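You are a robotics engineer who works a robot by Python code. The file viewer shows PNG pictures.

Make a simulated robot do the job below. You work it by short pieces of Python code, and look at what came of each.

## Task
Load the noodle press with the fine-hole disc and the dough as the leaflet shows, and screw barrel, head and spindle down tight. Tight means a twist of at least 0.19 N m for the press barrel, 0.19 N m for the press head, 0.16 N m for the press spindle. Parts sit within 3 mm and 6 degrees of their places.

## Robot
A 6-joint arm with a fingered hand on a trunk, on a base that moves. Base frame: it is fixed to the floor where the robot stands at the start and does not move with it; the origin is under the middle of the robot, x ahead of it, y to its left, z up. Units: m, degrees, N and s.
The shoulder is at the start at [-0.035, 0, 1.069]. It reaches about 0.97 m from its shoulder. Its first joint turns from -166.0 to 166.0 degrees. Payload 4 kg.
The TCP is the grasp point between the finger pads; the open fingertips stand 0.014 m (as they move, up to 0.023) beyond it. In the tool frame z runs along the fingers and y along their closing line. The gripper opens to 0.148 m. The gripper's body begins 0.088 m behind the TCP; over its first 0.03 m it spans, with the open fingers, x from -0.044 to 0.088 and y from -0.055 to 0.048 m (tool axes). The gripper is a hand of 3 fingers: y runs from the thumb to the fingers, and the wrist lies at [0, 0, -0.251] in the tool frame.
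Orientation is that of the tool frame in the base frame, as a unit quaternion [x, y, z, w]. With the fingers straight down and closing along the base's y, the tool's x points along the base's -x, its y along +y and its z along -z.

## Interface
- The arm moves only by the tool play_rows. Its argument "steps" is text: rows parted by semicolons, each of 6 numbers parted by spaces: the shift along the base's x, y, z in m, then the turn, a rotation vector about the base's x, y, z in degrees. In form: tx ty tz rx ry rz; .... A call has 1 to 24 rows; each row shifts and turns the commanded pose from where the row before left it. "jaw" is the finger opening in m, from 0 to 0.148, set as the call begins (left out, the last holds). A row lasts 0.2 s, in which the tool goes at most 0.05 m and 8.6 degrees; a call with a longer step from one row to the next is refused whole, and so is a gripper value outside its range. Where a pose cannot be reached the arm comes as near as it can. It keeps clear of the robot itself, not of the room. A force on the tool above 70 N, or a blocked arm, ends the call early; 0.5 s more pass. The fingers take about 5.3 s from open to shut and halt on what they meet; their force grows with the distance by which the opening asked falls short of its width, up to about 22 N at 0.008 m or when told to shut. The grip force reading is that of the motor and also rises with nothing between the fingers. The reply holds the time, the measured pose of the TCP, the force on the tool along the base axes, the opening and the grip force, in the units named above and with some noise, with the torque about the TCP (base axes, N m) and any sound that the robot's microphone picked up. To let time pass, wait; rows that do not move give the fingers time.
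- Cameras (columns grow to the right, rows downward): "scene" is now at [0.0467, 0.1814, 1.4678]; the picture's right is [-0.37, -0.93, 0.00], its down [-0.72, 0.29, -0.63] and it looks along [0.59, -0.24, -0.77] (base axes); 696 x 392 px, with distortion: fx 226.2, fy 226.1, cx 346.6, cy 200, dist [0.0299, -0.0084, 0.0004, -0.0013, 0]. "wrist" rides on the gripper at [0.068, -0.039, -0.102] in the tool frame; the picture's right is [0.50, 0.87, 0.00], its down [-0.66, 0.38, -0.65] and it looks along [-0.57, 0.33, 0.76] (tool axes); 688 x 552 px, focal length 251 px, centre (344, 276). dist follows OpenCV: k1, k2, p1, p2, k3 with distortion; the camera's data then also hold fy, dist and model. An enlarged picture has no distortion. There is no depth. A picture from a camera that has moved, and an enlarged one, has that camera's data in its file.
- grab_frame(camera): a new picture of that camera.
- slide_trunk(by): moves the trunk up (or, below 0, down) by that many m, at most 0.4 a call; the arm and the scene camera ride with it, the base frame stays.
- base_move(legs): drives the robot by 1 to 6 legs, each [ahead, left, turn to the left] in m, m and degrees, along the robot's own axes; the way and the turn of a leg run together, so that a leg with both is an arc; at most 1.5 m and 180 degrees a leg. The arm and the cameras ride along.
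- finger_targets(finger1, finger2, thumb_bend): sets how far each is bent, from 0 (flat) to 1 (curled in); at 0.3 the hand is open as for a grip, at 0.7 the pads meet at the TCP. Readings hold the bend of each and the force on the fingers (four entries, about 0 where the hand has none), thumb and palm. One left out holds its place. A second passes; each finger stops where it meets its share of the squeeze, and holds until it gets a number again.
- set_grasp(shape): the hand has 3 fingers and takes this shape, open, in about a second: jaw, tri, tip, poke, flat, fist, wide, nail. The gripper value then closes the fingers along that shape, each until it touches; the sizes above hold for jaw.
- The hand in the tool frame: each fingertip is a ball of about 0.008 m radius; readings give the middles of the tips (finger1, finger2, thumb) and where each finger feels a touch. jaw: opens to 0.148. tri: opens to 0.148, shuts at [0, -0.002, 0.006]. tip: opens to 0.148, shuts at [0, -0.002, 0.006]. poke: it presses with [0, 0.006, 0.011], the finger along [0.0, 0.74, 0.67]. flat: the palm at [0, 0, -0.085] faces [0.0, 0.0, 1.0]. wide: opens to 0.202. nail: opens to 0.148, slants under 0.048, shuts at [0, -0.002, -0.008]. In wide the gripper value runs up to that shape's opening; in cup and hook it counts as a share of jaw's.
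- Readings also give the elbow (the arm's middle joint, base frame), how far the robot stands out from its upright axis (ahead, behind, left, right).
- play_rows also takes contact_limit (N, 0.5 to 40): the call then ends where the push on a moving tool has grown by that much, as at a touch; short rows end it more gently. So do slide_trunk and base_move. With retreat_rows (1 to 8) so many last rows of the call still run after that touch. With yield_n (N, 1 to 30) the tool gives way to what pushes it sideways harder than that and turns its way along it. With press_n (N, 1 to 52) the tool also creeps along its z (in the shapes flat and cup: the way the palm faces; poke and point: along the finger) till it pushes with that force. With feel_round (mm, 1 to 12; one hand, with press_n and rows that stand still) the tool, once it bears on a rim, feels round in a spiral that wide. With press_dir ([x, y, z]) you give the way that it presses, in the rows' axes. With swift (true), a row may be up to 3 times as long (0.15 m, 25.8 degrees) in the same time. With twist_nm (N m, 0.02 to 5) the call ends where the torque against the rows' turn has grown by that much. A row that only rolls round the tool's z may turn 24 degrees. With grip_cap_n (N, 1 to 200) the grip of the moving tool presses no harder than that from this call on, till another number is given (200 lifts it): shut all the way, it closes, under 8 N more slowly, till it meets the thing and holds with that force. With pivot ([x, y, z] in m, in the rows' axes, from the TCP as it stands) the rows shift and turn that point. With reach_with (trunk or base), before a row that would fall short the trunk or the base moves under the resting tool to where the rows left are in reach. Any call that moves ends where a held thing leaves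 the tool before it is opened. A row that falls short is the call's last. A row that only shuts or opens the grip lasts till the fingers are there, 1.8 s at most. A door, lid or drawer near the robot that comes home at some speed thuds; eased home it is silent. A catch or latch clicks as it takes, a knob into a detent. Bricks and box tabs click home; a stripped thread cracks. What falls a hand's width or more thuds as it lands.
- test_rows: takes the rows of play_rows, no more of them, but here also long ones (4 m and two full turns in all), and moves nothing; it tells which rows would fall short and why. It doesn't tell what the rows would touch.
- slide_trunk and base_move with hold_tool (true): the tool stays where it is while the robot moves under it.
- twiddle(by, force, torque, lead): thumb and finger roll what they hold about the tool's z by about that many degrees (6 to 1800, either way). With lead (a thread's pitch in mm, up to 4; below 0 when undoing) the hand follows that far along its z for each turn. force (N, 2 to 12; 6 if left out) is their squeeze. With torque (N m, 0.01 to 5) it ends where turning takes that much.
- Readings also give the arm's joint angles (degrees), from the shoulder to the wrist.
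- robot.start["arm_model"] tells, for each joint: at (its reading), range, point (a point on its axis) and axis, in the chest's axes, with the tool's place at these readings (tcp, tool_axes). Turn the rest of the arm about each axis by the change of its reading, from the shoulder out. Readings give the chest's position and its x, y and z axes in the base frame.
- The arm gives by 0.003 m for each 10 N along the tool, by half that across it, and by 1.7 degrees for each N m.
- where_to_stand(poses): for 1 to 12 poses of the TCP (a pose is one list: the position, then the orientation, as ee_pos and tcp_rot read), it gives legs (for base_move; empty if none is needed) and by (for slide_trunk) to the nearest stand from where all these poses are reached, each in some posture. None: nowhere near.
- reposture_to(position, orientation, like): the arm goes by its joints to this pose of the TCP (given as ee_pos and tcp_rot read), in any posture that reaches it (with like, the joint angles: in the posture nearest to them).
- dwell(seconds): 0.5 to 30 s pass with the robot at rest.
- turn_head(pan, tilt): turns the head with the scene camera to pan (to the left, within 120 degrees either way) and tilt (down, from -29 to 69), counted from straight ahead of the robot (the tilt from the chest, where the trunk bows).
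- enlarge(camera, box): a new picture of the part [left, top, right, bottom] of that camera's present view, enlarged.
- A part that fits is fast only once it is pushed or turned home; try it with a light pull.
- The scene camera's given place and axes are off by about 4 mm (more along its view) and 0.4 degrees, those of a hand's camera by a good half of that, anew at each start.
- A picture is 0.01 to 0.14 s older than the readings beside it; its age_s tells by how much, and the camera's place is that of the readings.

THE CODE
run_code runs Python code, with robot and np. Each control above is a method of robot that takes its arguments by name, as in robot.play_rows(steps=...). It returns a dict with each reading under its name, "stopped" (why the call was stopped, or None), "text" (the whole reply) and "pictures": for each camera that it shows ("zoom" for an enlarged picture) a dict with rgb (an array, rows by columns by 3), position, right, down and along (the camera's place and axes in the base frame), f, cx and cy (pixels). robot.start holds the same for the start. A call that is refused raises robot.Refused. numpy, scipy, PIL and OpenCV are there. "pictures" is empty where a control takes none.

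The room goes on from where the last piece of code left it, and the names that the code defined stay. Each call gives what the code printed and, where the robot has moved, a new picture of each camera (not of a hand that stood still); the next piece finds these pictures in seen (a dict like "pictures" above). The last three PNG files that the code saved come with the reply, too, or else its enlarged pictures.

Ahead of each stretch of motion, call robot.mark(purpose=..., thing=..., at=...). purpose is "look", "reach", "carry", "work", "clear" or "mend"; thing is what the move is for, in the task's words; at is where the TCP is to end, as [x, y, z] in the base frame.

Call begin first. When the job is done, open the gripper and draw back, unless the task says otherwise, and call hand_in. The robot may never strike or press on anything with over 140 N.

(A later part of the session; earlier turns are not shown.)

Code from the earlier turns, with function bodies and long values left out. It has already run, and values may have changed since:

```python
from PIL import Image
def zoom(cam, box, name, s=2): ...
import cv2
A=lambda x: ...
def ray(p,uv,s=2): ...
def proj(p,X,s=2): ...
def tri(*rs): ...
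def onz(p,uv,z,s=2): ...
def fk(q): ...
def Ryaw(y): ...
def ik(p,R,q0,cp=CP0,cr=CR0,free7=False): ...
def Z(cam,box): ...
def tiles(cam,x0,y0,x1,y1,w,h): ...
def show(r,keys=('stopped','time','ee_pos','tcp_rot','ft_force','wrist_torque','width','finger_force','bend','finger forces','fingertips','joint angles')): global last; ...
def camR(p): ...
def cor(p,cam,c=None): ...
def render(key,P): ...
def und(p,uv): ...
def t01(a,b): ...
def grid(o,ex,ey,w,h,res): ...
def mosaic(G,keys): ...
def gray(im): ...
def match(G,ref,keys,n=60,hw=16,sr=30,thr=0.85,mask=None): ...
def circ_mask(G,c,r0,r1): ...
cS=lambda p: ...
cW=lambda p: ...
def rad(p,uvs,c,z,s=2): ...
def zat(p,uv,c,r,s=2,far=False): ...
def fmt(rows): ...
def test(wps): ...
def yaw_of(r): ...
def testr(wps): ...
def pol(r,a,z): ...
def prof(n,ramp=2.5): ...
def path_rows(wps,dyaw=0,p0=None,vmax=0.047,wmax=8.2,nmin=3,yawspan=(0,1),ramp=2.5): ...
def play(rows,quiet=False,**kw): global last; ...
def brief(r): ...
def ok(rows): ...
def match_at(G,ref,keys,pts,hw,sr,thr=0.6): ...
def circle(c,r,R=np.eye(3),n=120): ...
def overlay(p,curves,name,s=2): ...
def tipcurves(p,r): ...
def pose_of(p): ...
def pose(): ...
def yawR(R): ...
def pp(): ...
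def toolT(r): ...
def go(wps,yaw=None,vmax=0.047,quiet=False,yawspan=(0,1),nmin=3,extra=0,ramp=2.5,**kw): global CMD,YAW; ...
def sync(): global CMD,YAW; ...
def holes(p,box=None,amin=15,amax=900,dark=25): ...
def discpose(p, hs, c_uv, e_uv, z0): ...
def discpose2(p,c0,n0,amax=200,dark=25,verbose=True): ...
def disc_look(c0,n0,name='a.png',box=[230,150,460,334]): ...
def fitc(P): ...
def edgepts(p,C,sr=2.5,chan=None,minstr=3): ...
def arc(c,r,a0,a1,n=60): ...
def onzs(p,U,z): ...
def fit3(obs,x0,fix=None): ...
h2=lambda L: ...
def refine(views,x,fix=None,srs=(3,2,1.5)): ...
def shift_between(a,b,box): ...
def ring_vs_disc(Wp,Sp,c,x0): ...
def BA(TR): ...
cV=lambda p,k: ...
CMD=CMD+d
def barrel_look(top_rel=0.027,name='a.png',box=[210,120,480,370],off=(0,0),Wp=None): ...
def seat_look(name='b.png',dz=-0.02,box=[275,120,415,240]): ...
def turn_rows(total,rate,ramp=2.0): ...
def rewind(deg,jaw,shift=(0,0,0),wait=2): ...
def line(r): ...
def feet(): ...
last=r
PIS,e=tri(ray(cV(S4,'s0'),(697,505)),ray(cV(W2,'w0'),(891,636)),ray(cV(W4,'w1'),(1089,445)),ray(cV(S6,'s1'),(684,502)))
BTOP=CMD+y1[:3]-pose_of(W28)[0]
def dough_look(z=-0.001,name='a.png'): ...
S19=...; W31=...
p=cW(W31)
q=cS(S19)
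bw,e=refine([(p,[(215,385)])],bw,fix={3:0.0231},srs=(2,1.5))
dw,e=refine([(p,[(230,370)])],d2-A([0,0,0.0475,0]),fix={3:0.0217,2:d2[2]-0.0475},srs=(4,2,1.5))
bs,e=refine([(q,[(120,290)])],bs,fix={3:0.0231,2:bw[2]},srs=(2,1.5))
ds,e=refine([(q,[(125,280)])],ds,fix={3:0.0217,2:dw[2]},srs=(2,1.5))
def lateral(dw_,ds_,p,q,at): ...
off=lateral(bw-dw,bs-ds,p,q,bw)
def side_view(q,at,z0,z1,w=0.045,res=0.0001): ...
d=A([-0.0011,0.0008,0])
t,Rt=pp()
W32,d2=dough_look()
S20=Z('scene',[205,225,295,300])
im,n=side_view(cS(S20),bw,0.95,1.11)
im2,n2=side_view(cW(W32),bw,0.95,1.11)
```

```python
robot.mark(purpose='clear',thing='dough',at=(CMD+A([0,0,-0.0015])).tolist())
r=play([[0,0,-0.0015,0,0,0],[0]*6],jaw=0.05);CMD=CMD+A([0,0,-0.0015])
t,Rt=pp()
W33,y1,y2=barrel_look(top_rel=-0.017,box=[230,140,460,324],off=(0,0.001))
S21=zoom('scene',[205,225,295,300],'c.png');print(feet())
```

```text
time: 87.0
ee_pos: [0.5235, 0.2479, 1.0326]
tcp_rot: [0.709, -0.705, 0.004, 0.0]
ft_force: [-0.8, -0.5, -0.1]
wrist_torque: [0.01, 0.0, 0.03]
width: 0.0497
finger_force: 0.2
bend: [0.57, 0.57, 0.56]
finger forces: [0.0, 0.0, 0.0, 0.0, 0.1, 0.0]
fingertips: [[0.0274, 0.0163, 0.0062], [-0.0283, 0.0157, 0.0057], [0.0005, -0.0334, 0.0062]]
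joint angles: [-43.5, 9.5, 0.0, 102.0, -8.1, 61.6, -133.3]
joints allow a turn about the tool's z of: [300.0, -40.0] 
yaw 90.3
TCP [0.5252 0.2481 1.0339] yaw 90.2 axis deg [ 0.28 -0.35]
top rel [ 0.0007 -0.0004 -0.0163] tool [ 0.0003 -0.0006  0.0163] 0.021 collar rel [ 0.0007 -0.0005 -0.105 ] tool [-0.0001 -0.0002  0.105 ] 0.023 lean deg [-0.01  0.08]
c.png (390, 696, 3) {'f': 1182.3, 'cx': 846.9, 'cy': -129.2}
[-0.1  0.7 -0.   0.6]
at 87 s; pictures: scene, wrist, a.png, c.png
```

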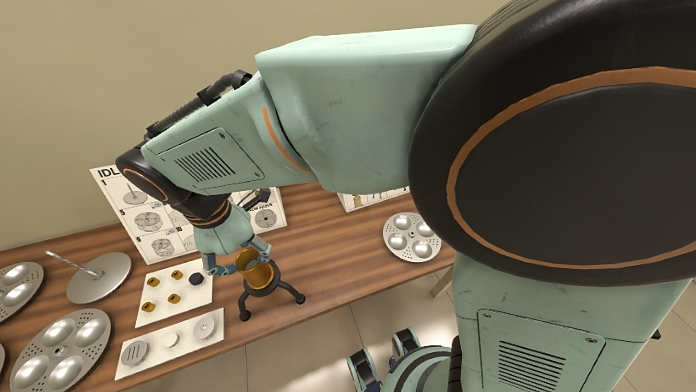

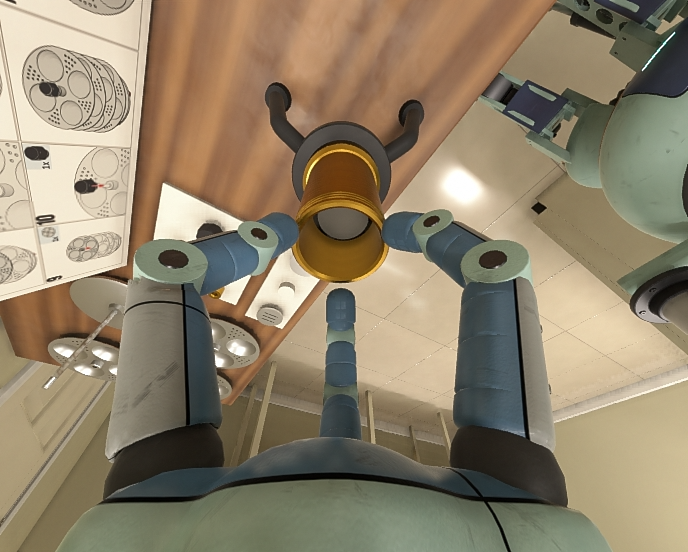

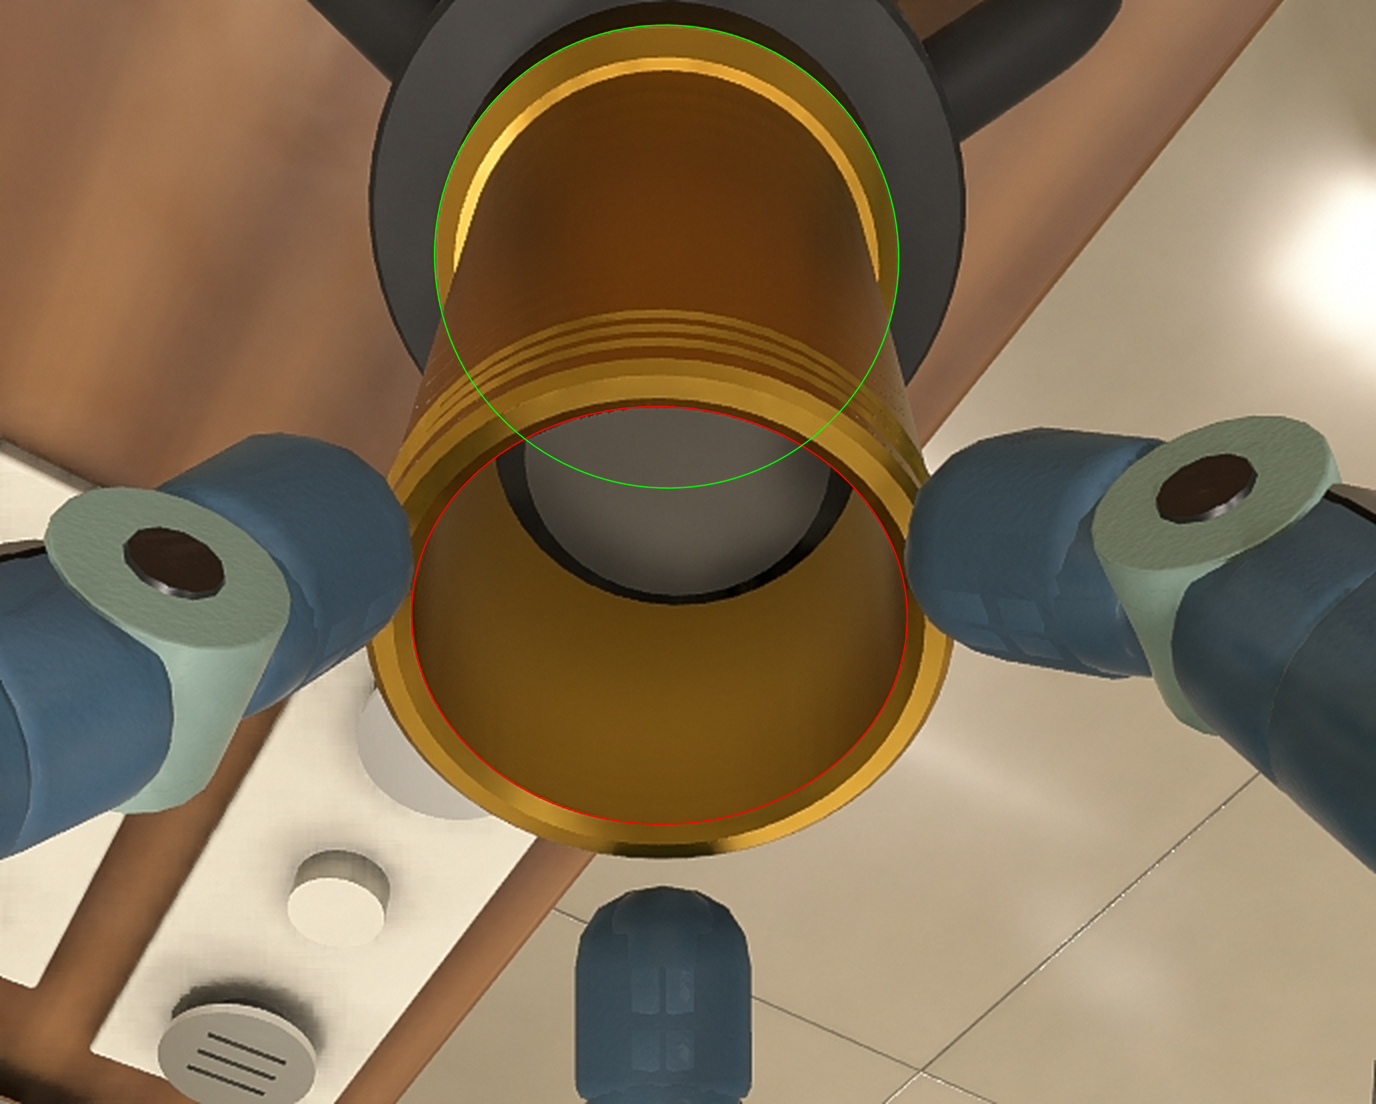

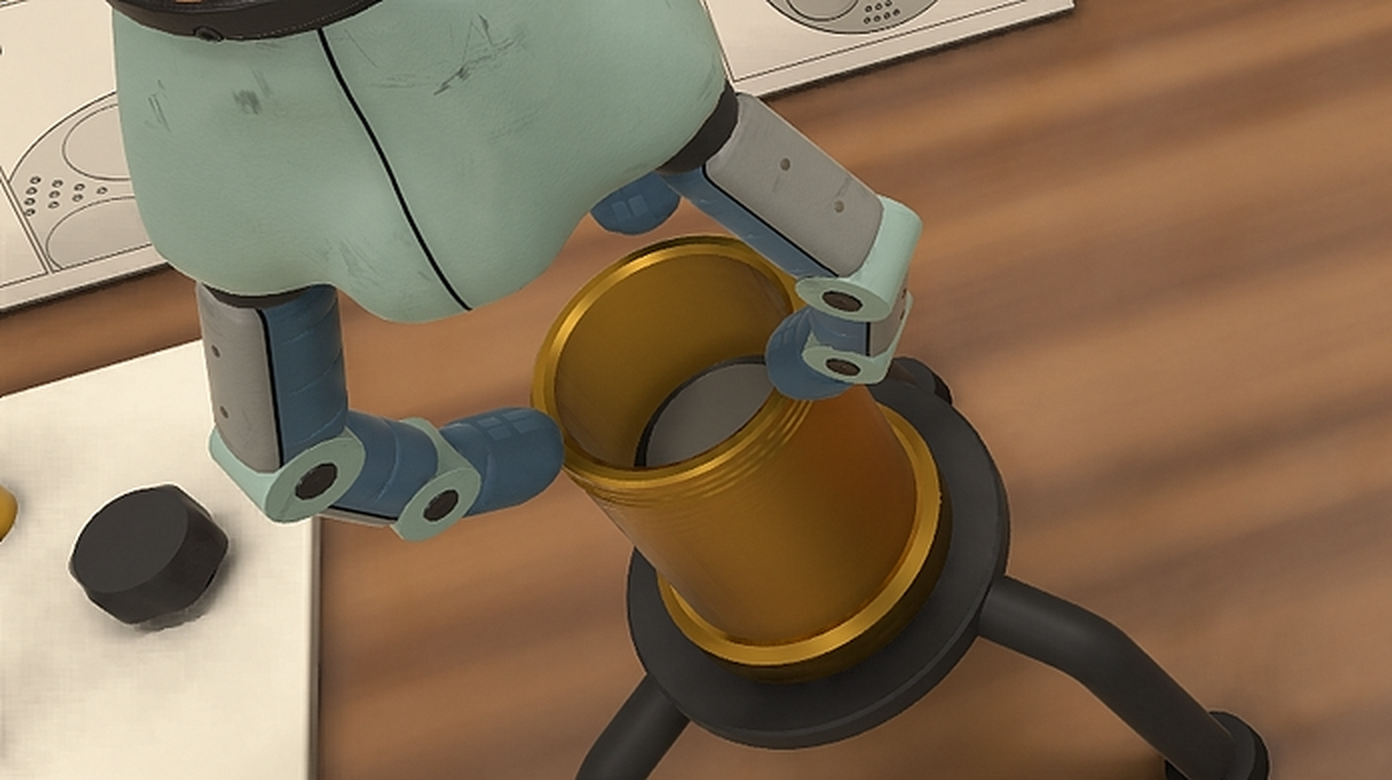

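```python
dd,e=fit3([(cW(W33),h2([(525,460),(829,470),(677,596),(580,560),(780,557)]))],[*y1[:2],0.98,0.0176],fix={3:0.0176});print('dough top - bore edge',(dd-y1)[:3],e,'expected',0.9235+0.0555-1.0158)
BORE_CMD=CMD+y1[:3]-pose_of(W33)[0];print(BORE_CMD)
assert abs((dd-y1)[2]+0.0368)<0.003
robot.mark(purpose='reach',thing='press piston',at=[PIS[0],PIS[1],0.839])
go([CMD+A([0,-0.006,0.016]),[0.525,0.17,1.05],[0.505,-0.30,0.95],[PIS[0],PIS[1]+0.004,0.885],[PIS[0],PIS[1],0.858]],yaw=0,vmax=0.047,jaw=0.030,grip_cap_n=200,yawspan=(0,0.95))
t,Rt=pp()
W34=zoom('wrist',[250,160,440,312],'a.png')
overlay(cW(W34),[circle(PIS,0.0082),circle(PIS-A([0,0,0.02]),0.0225)],'a.png')
```

```text
dough top - bore edge [-0.003   0.0019 -0.0408] 0.059 expected -0.036800000000000055
[0.5241 0.2483 1.0157]
Traceback (most recent call last):
  File "code57", line 3, in <module>
    assert abs((dd-y1)[2]+0.0368)<0.003
           ^^^^^^^^^^^^^^^^^^^^^^^^^^^^
AssertionError
at 87 s; pictures: none, as the robot has not moved
```

```python
q=cS(S21)
ys,e=refine([(q,[(-20,120)])],y1,fix={2:y1[2],3:0.0231},srs=(4,3,1.5));q['position']=q['position']+(y1-ys)[:3];print((y1-ys)[:3],e)
dd,e=fit3([(cW(W33),h2([(525,460),(829,470),(677,596),(580,560),(780,557)])),(q,h2([(647,460),(660,420),(700,380),(755,363)]))],dd);print((dd-y1),dd[3],e)
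dd,e=refine([(cW(W33),[(35,205)]),(q,[(-20,80)])],dd,fix={3:0.0176},srs=(2,1.5));print((dd-y1)[:3],e)
if abs((dd-y1)[2]+0.038)<0.004:
    robot.mark(purpose='reach',thing='press piston',at=[PIS[0],PIS[1],0.839])
    go([CMD+A([0,-0.006,0.016]),[0.525,0.17,1.05],[0.505,-0.30,0.95],[PIS[0],PIS[1]+0.004,0.885],[PIS[0],PIS[1],0.858]],yaw=0,vmax=0.047,jaw=0.030,grip_cap_n=200,yawspan=(0,0.95))
    t,Rt=pp()
    W34=zoom('wrist',[250,160,440,312],'a.png')
    overlay(cW(W34),[circle(PIS,0.0082),circle(PIS-A([0,0,0.02]),0.0225)],'a.png')
```

```text
[ 0.0006 -0.0006  0.    ] 0.112
[-0.0032  0.0019 -0.0415 -0.0054] 0.01771679545846479 0.159
[-0.0032  0.0021 -0.0409] 0.066
time: 91.1
ee_pos: [0.4862, -0.4192, 0.8576]
tcp_rot: [-0.002, 1.0, -0.001, -0.001]
ft_force: [0.1, -0.4, -0.6]
wrist_torque: [0.04, 0.02, 0.0]
width: 0.0291
finger_force: 0.1
bend: [0.62, 0.62, 0.62]
finger forces: [0.0, 0.0, 0.0, 0.0, 0.1, 0.0]
fingertips: [[0.02, 0.0115, 0.006], [-0.0197, 0.0118, 0.0052], [-0.0003, -0.0233, 0.005]]
joint angles: [49.9, 28.3, 0.0, 106.6, 11.6, 39.3, -148.8]
joints allow a turn about the tool's z of: [320.0, -20.0] 
yaw 0.2
TCP [ 0.4873 -0.4201  0.8604] yaw 0.2 axis deg [-0.17 -0.14]
a.png (552, 688, 3) {'f': 909.6, 'cx': 340.4, 'cy': 420.8}
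at 91 s; pictures: scene, wrist, a.png
```

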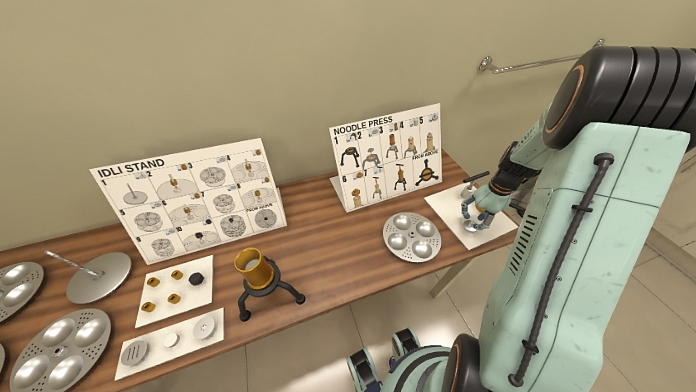

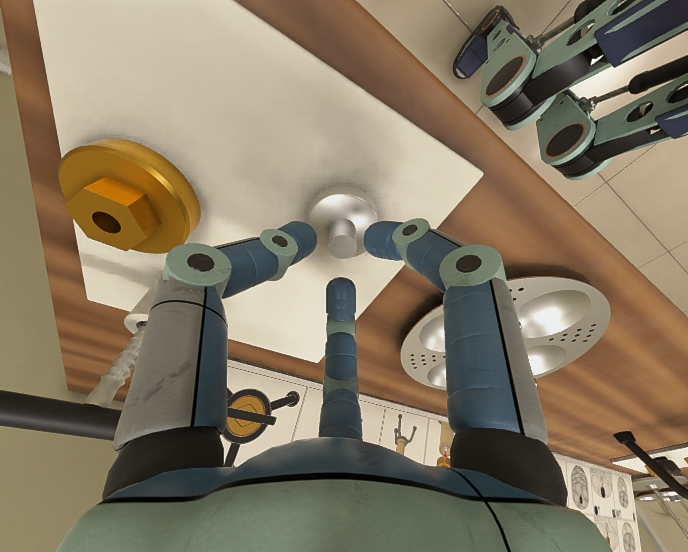

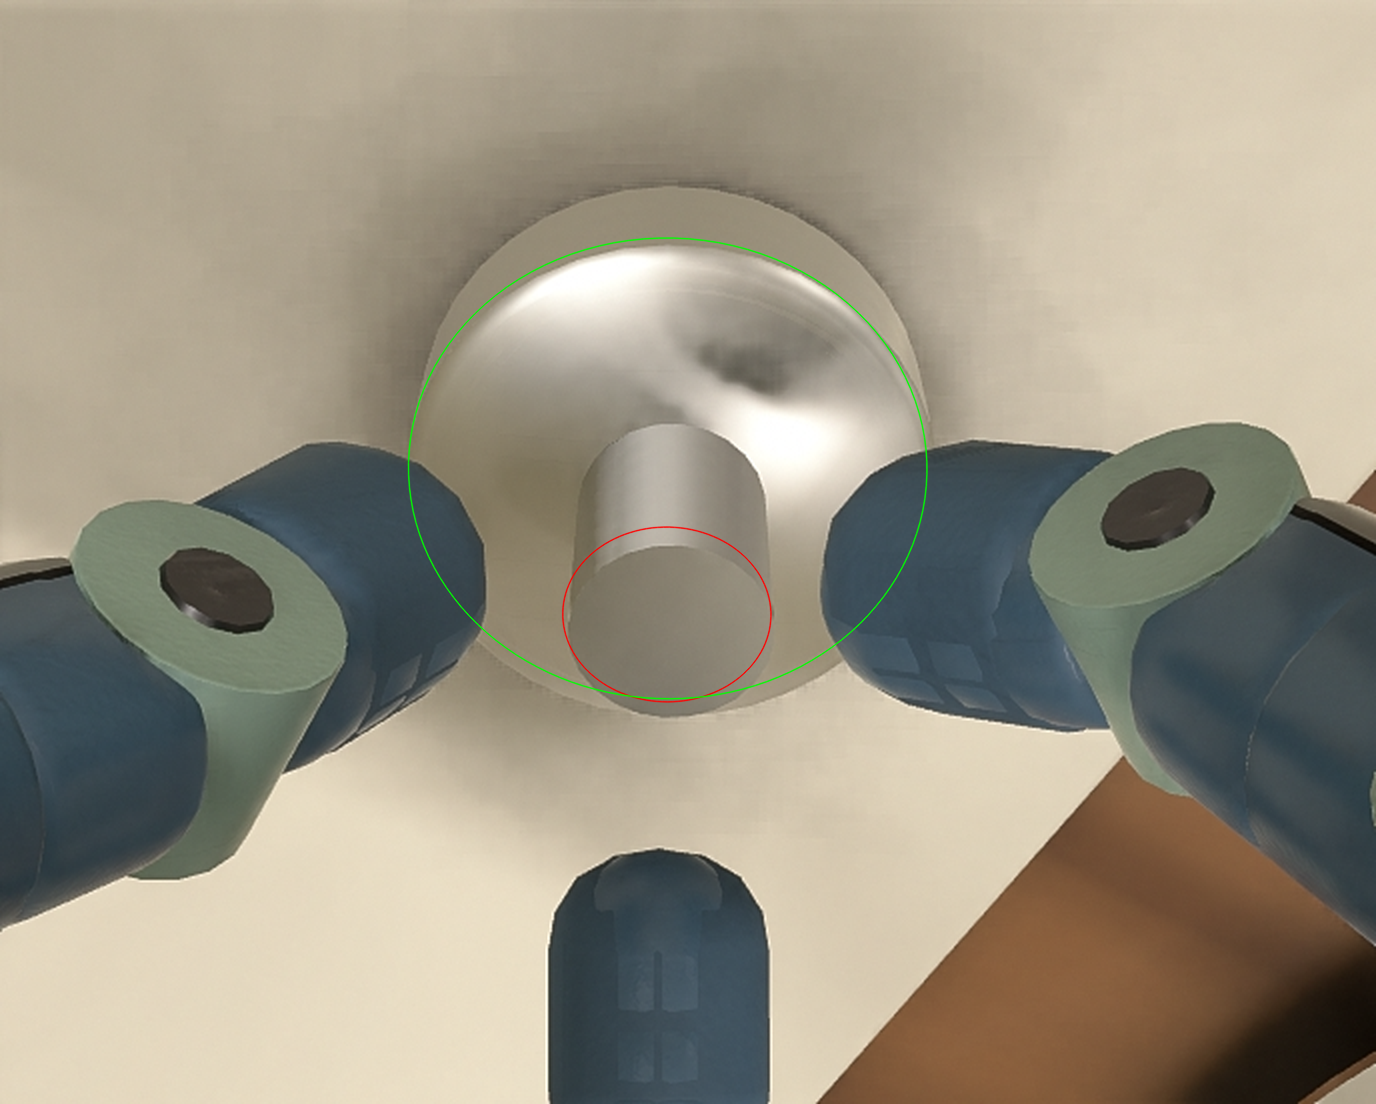

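```python
S22=zoom('scene',[222,243,282,277],'b.png');q=cS(S22)
ys,e=refine([(q,[(0,360)])],y1,fix={2:y1[2],3:0.0231},srs=(6,4,3,1.5));print(ys,e)
overlay(q,[circle(ys[:3],ys[3]),circle(ys[:3]+A([0,0,-0.0368]),0.0176),circle(ys[:3]+A([-0.0032,0.0021,-0.0409]),0.0176)],'b.png')
overlay(cW(W33),[circle(y1[:3],y1[3]),circle(y1[:3]+A([0,0,-0.0368]),0.0176),circle(y1[:3]+A([-0.0032,0.0021,-0.0409]),0.0176)],'c.png')
```

```text
b.png (390, 696, 3) {'f': 2597.1, 'cx': 1423.3, 'cy': -488.9}
[0.5252 0.2479 1.0176 0.0231] 0.092
at 91 s; pictures: b.png, c.png
```

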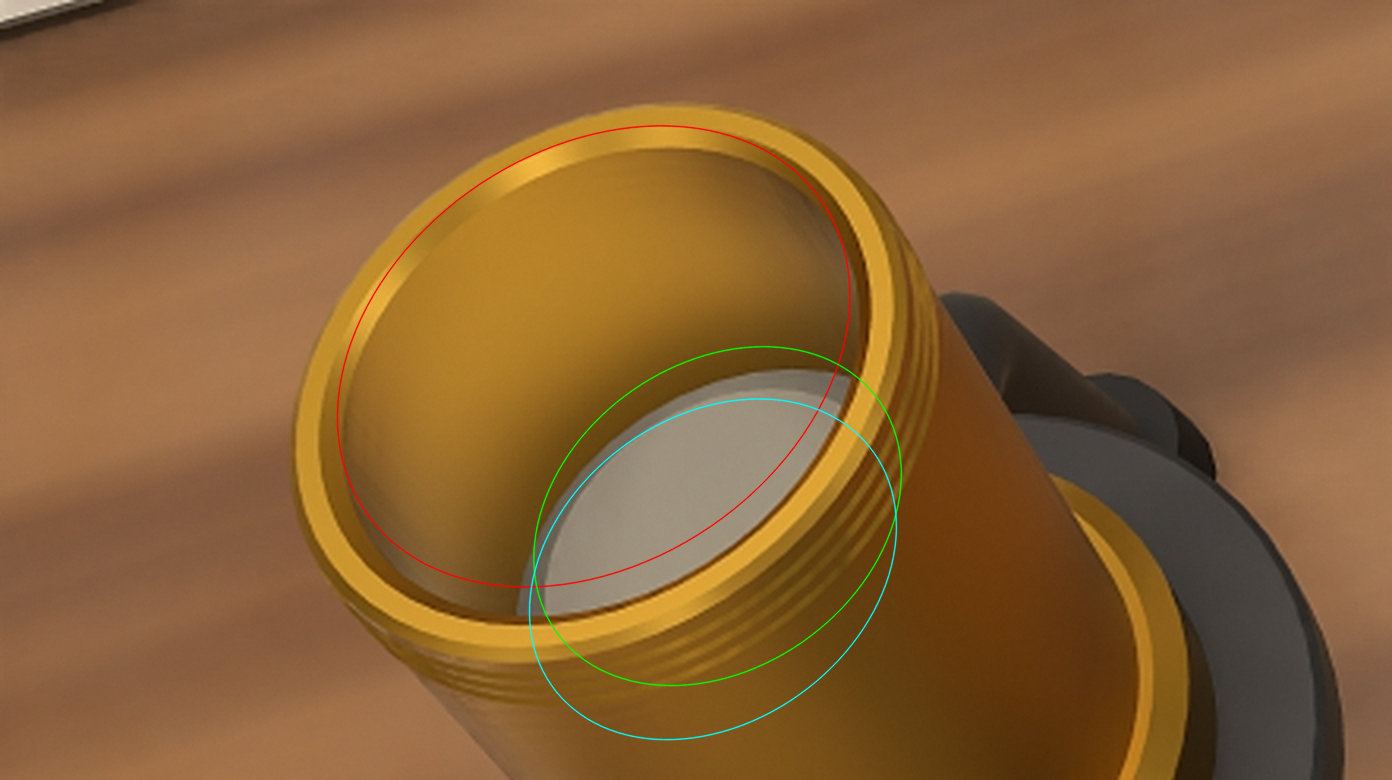

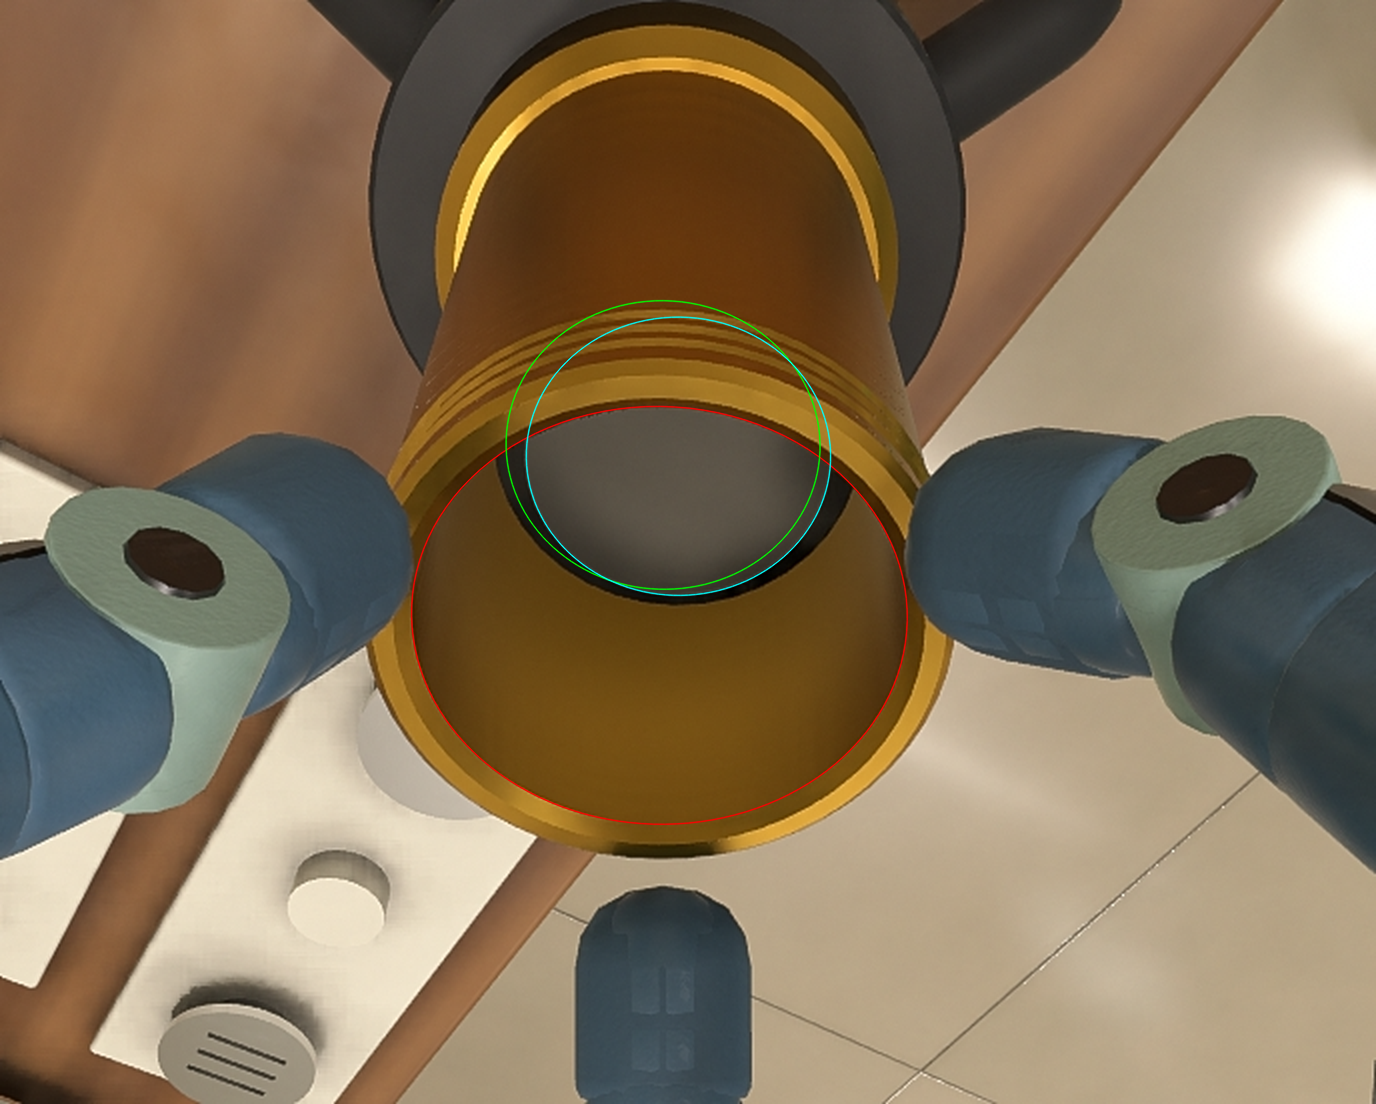

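```python
ys,e=fit3([(q,h2([(675,148),(344,450),(535,615),(861,315),(500,210),(700,565)]))],y1,fix={2:1.0158});print(ys,e)
ds,e=fit3([(q,h2([(544,605),(565,525),(620,455),(700,403),(775,388),(838,402)]))],dd,fix={2:1.0158-0.0368,3:0.0176});print('dough offset',(ds-ys)[:3],e)
t,Rt=pose_of(W34);p=cW(W34)
s1_,e=fit3([(p,h2([(569,632),(773,632),(670,546),(671,716)]))],[*PIS,0.008],fix={2:t[2]-0.0166});print(s1_-np.r_[t,0],e)
s2_,e=fit3([(p,h2([(411,455),(931,440),(670,243),(550,690),(790,690)]))],[*PIS[:2],0.82,0.0225],fix={0:s1_[0]});print(s2_-np.r_[t,0],e)
print('stem foot',zat(p,(671,424),s1_,s1_[3])-t[2],'bottom',zat(p,(671,186),s2_,s2_[3])-t[2])
tgt=CMD+(s1_[:3]-t)+A([0,0,-0.0005])
go([tgt],vmax=0.007,jaw=0.023,quiet=True);line(last)
r=play([[0]*6]*3,jaw=0.012,grip_cap_n=3.5)
t,Rt=pp()
W35=zoom('wrist',[250,160,440,312],'a.png')
```

```text
[0.5233 0.2478 1.0158 0.0233] 0.065
dough offset [-0.0023 -0.     -0.0368] 0.102
[-0.0002  0.0011 -0.0166  0.0079] 0.001
[-0.0002  0.001  -0.0366  0.0228] 0.101
stem foot -0.035805788944878736 bottom -0.048905788944878736
{'stopped': None, 'time': 92.4, 'ee_pos': [0.4867, -0.4193, 0.8426], 'ft_force': [0.0, 0.9, 0.2], 'mean force': None, 'wrist_torque': [0.0, -0.01, 0.01], 'width': 0.0218, 'finger forces': [0.2, 0.5, 0.1, 0.1, 0.6, 0.0]} j7 -149.1 []
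time: 93.5
ee_pos: [0.4868, -0.4195, 0.8428]
tcp_rot: [-0.003, 1.0, -0.002, -0.001]
ft_force: [0.3, -0.7, -0.2]
mean force: [0.33, 0.21, 0.33]
wrist_torque: [0.02, 0.02, 0.02]
width: 0.0176
finger_force: 2.8
bend: [0.67, 0.67, 0.65]
finger forces: [0.8, 1.1, 0.0, 0.0, 1.3, 0.1]
fingertips: [[0.0123, 0.0068, 0.0042], [-0.0122, 0.0064, 0.0055], [-0.0001, -0.0159, 0.0034]]
touch: [[0.0057, 0.0035, 0.0041], [-0.0059, 0.0039, 0.0048], [-0.0008, -0.0097, 0.005]]
joint angles: [49.5, 29.9, 0.0, 107.1, 12.1, 37.1, -149.1]
joints allow a turn about the tool's z of: [320.0, -20.0] 
yaw 0.3
TCP [ 0.4859 -0.4205  0.8427] yaw 0.4 axis deg [-0.18 -0.22]
a.png (552, 688, 3) {'f': 909.6, 'cx': 340.4, 'cy': 420.8}
at 93 s; pictures: scene, wrist, a.png
```

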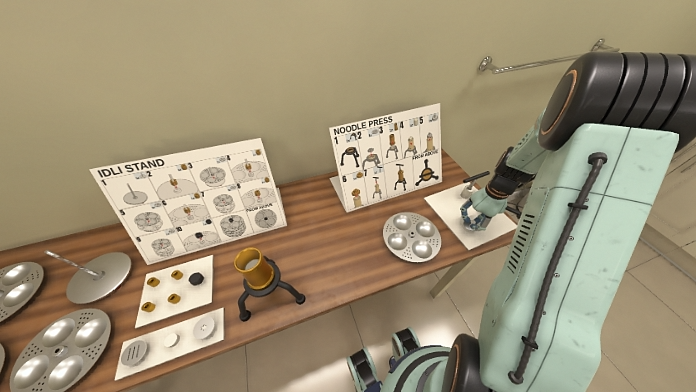

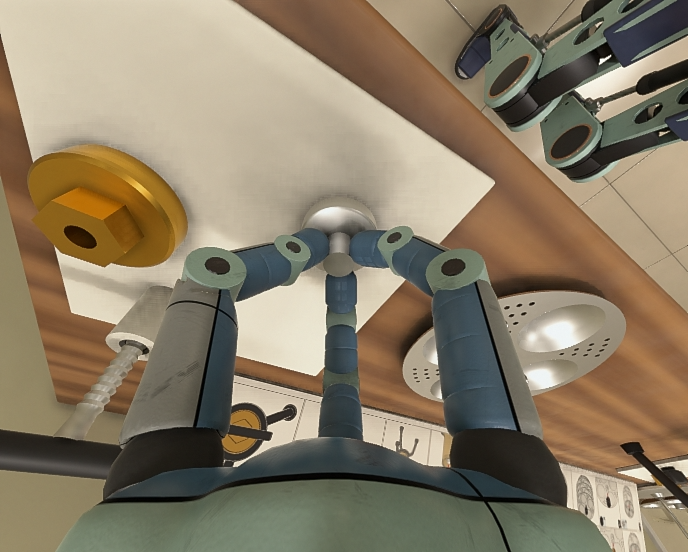

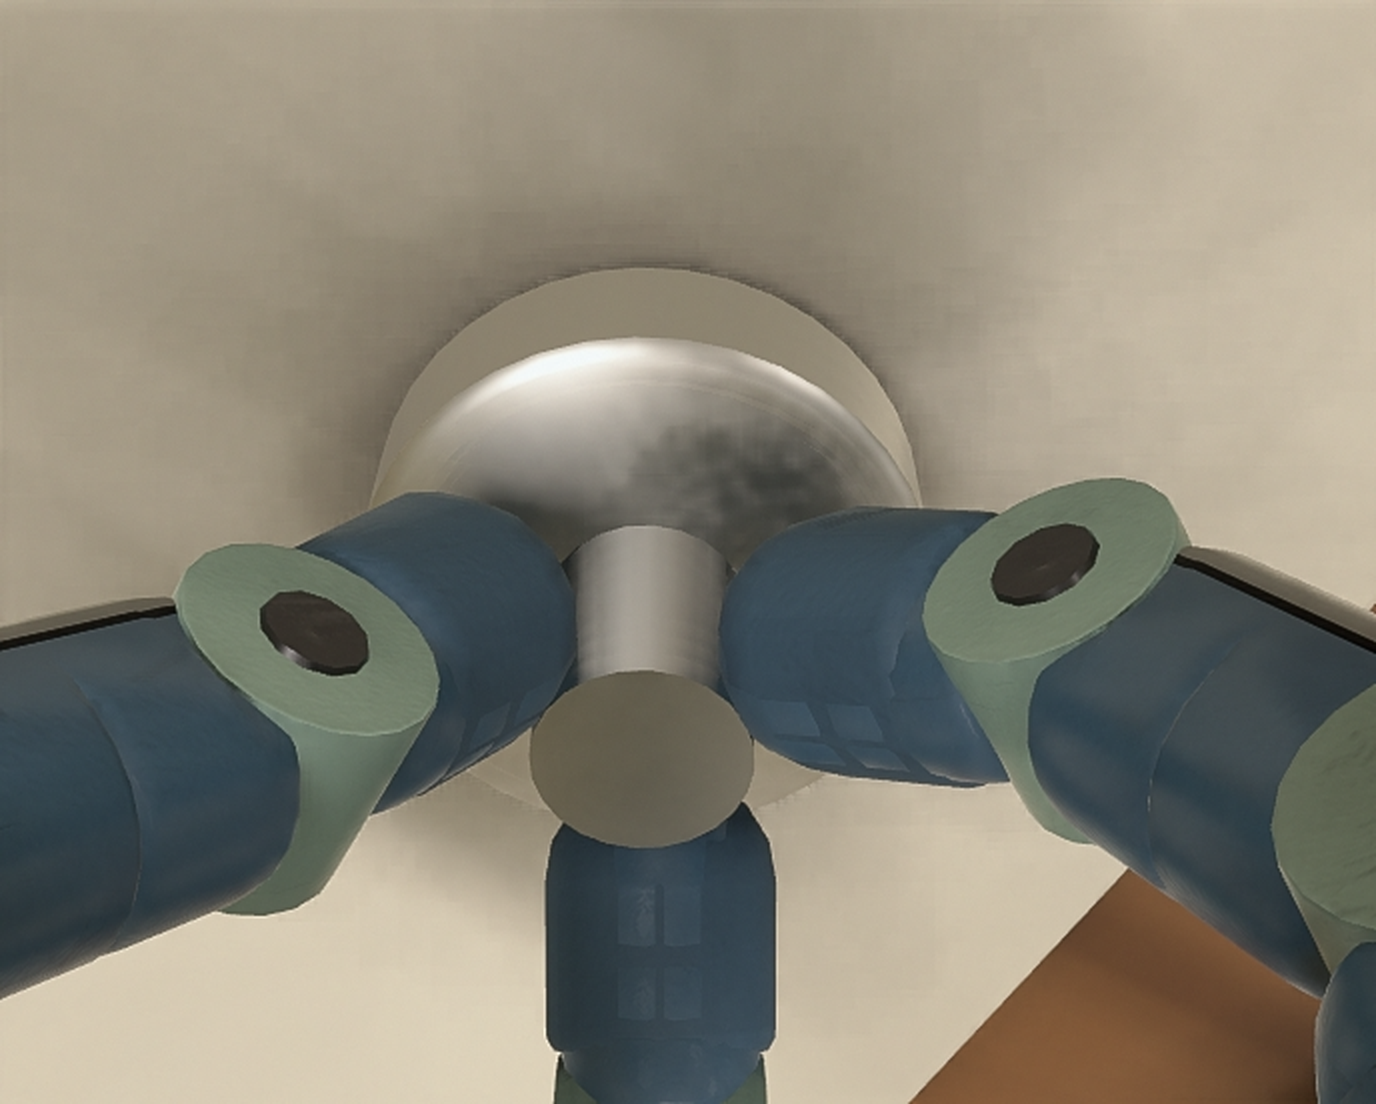

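```python
r=play([[0,0,-0.0015,0,0,0]]*2,quiet=True);CMD=CMD+A([0,0,-0.003]);line(r)
r=play([[0]*6]*2,jaw=0.005,grip_cap_n=6)
def piston_look(z=-0.001,name='a.png',off=(0,-0.001)):
    Wp=Z('wrist',[250,160,440,312]);t,Rt=pose_of(Wp);p=cW(Wp);az=yawR(Rt)+210
    a,e=refine([(p,[(0,360)])],np.r_[t+Rt@A([*off,z]),0.0079],fix={3:0.0079},srs=(12,8,4,2,1.5))
    b,e2=refine([(p,[(az-70,az+70)])],np.r_[a[:3]-A([0,0,0.0323]),0.0228],fix={2:a[2]-0.0323,3:0.0228},srs=(8,4,2,1.5))
    print('stem tool',Rt.T@(a[:3]-t),'rel',a[:3]-t,e,'foot rel',b[:3]-t,e2,'lean',np.degrees((a-b)[:2]/0.0323).round(1))
    overlay(p,[circle(a[:3],a[3]),circle(b[:3],b[3])],name);return Wp,a,b
W36,a,b=piston_look()
```

```text
{'stopped': None, 'time': 94.3, 'ee_pos': [0.488, -0.4183, 0.8385], 'ft_force': [0.1, 0.4, 2.6], 'mean force': None, 'wrist_torque': [0.01, -0.02, -0.02], 'width': 0.0174, 'finger forces': [1.8, 2.1, 0.0, 0.1, 2.0, 0.0]} j7 -149.1 []
time: 95.2
ee_pos: [0.4879, -0.4183, 0.8382]
tcp_rot: [-0.003, 1.0, -0.002, -0.001]
ft_force: [0.6, 0.2, 3.5]
mean force: [0.41, -0.31, 2.83]
wrist_torque: [0.01, 0.0, 0.0]
width: 0.0171
finger_force: 6.0
bend: [0.68, 0.68, 0.65]
finger forces: [3.8, 4.1, 0.0, 0.1, 4.0, 0.1]
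fingertips: [[0.0106, 0.0052, 0.0049], [-0.0122, 0.0064, 0.0055], [-0.0004, -0.0155, 0.0052]]
touch: [[0.0067, 0.0031, 0.0054], [-0.0054, 0.0035, 0.0055], [0.0005, -0.0096, 0.0048]]
joint angles: [49.5, 30.2, 0.0, 107.1, 12.1, 36.8, -149.1]
joints allow a turn about the tool's z of: [320.0, -20.0] 
yaw 0.3
stem tool [ 0.0002 -0.0013 -0.0035] rel [-0.0002 -0.0013  0.0035] 0.022 foot rel [ 0.0004 -0.001  -0.0288] 0.031 lean [-1.  -0.5]
at 95 s; pictures: scene, wrist, a.png
```

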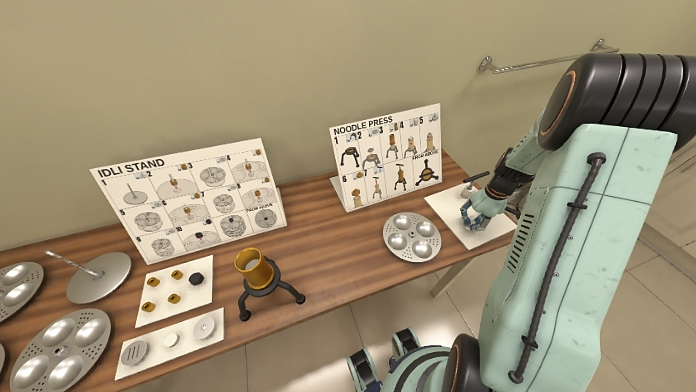

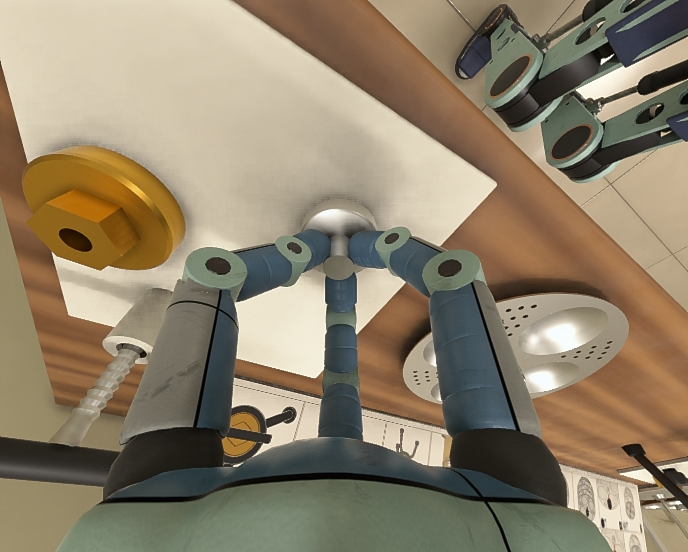

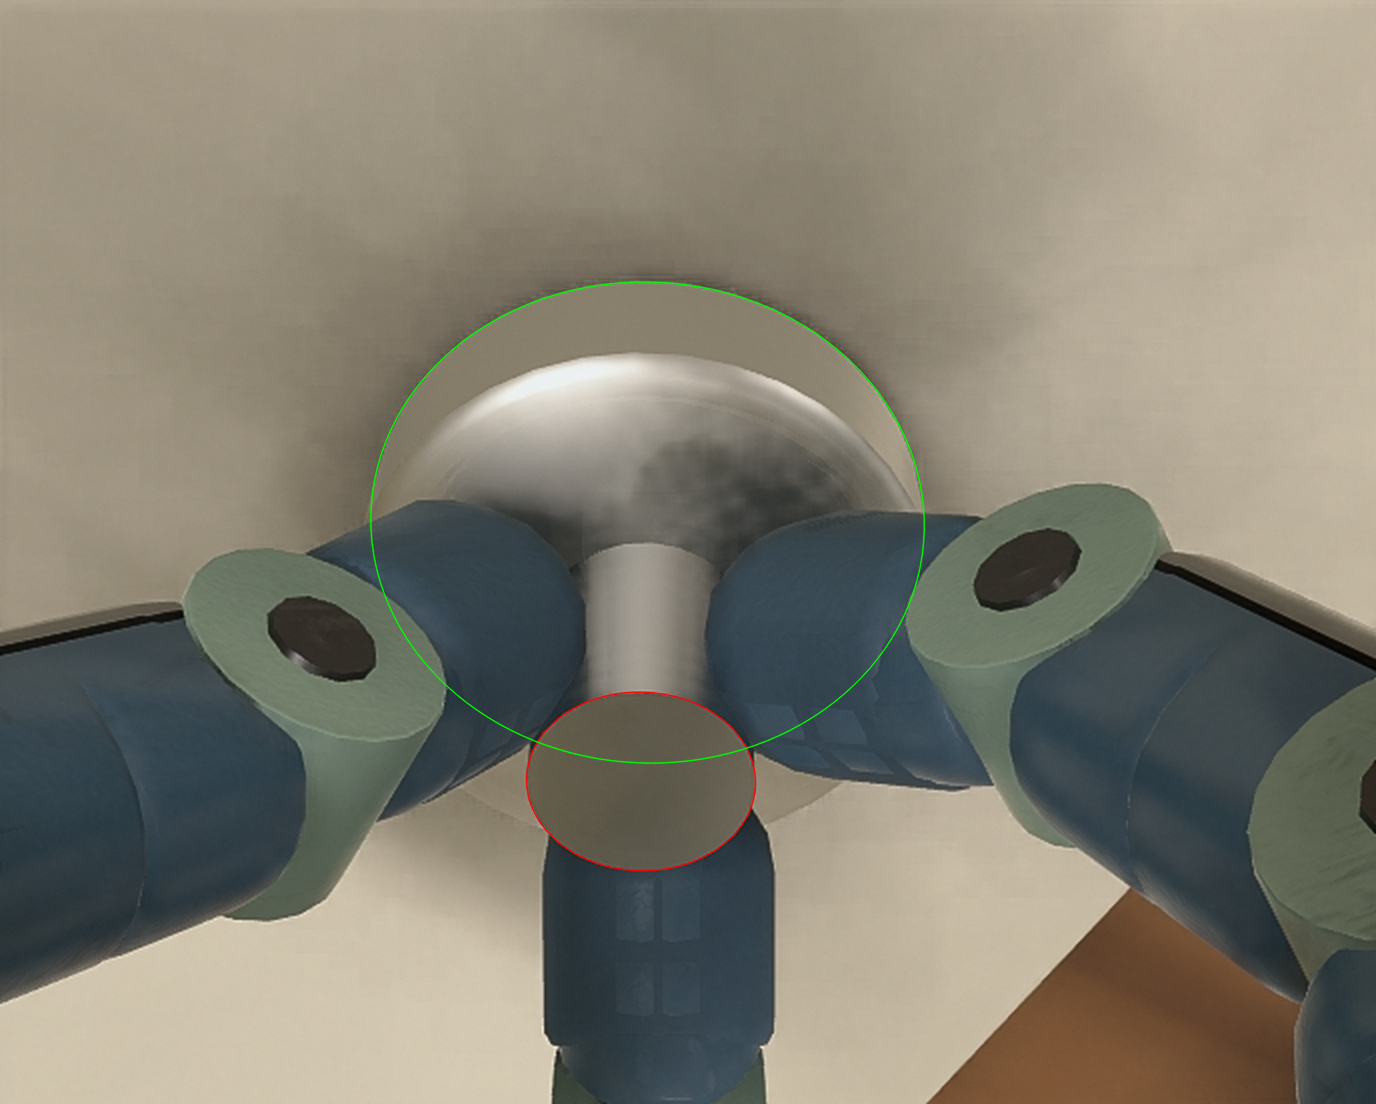

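```python
Wsp=Z('wrist',[0,280,230,480]);Wh2=Z('wrist',[10,130,200,282]);tW35=CMD.copy()
robot.mark(purpose='carry',thing='press piston',at=[0.524,0.248,1.03])
go([CMD+A([0,0,0.014])],vmax=0.008,quiet=True);line(last)
Wq,a2,b2=piston_look(z=-0.003)
lean=np.degrees(np.linalg.norm((a2-b2)[:2])/0.0323)
if not last['stopped'] and lean<3 and abs(a2[2]-pose_of(Wq)[0][2]-0.0035)<0.0015 and min(last['finger forces'][i] for i in (0,1,4))>2:
    go([CMD+A([0,0.004,0.05]),[0.53,-0.29,0.99],[0.54,0.12,1.066],[0.5245,0.238,1.065],[0.5232,0.2483,1.053]],yaw=90,vmax=0.04,yawspan=(0.03,1),ramp=3)
    t,Rt=pp()
    W37,a,b=piston_look(z=-0.003)
    S23=Z('scene',[205,225,295,300])
    im,n=side_view(cS(S23),BORE_CMD,0.95,1.11);im2,n2=side_view(cW(Z('wrist',[230,140,460,324])),BORE_CMD,0.95,1.11);print(n,n2)
    Image.fromarray(np.hstack([im[:,100:800],im2[:,100:800]])).save('c.png')
```

```text
{'stopped': None, 'time': 96.4, 'ee_pos': [0.4874, -0.4194, 0.8529], 'ft_force': [-0.3, 0.7, -0.5], 'mean force': None, 'wrist_torque': [-0.03, 0.0, 0.02], 'width': 0.0171, 'finger forces': [2.4, 2.5, 0.0, 0.1, 2.3, 0.0]} j7 -148.9 []
stem tool [ 0.0016 -0.0019 -0.0041] rel [-0.0016 -0.0019  0.0042] 0.07 foot rel [-0.002  -0.0009 -0.0281] 0.104 lean [ 0.8 -1.8]
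time: 101.5
ee_pos: [0.5245, 0.2481, 1.0534]
tcp_rot: [0.708, -0.707, 0.002, -0.001]
ft_force: [0.3, 0.2, -0.6]
wrist_torque: [-0.02, -0.01, 0.01]
width: 0.0169
finger_force: 5.6
bend: [0.68, 0.68, 0.65]
finger forces: [3.9, 4.0, 0.0, 0.0, 3.8, 0.1]
fingertips: [[0.0106, 0.0058, 0.0057], [-0.0122, 0.0064, 0.0055], [-0.0004, -0.0155, 0.0052]]
touch: [[0.006, 0.0022, 0.0061], [-0.0063, 0.0044, 0.0046], [-0.0006, -0.0085, 0.0052]]
joint angles: [-43.7, 8.4, 0.0, 99.9, -7.8, 64.8, -133.5]
joints allow a turn about the tool's z of: [300.0, -30.0] 
yaw 90.1
TCP [0.5244 0.247  1.0551] yaw 90.2 axis deg [ 0.28 -0.26]
stem tool [ 0.0007 -0.0017 -0.0036] rel [ 0.0017 -0.0007  0.0036] 0.037 foot rel [ 0.001   0.0003 -0.0287] 0.07 lean [ 1.2 -1.6]
[ 0.3871 -0.922   0.    ] [0.8776 0.4793 0.    ]
at 101 s; pictures: scene, wrist, a.png, c.png
```

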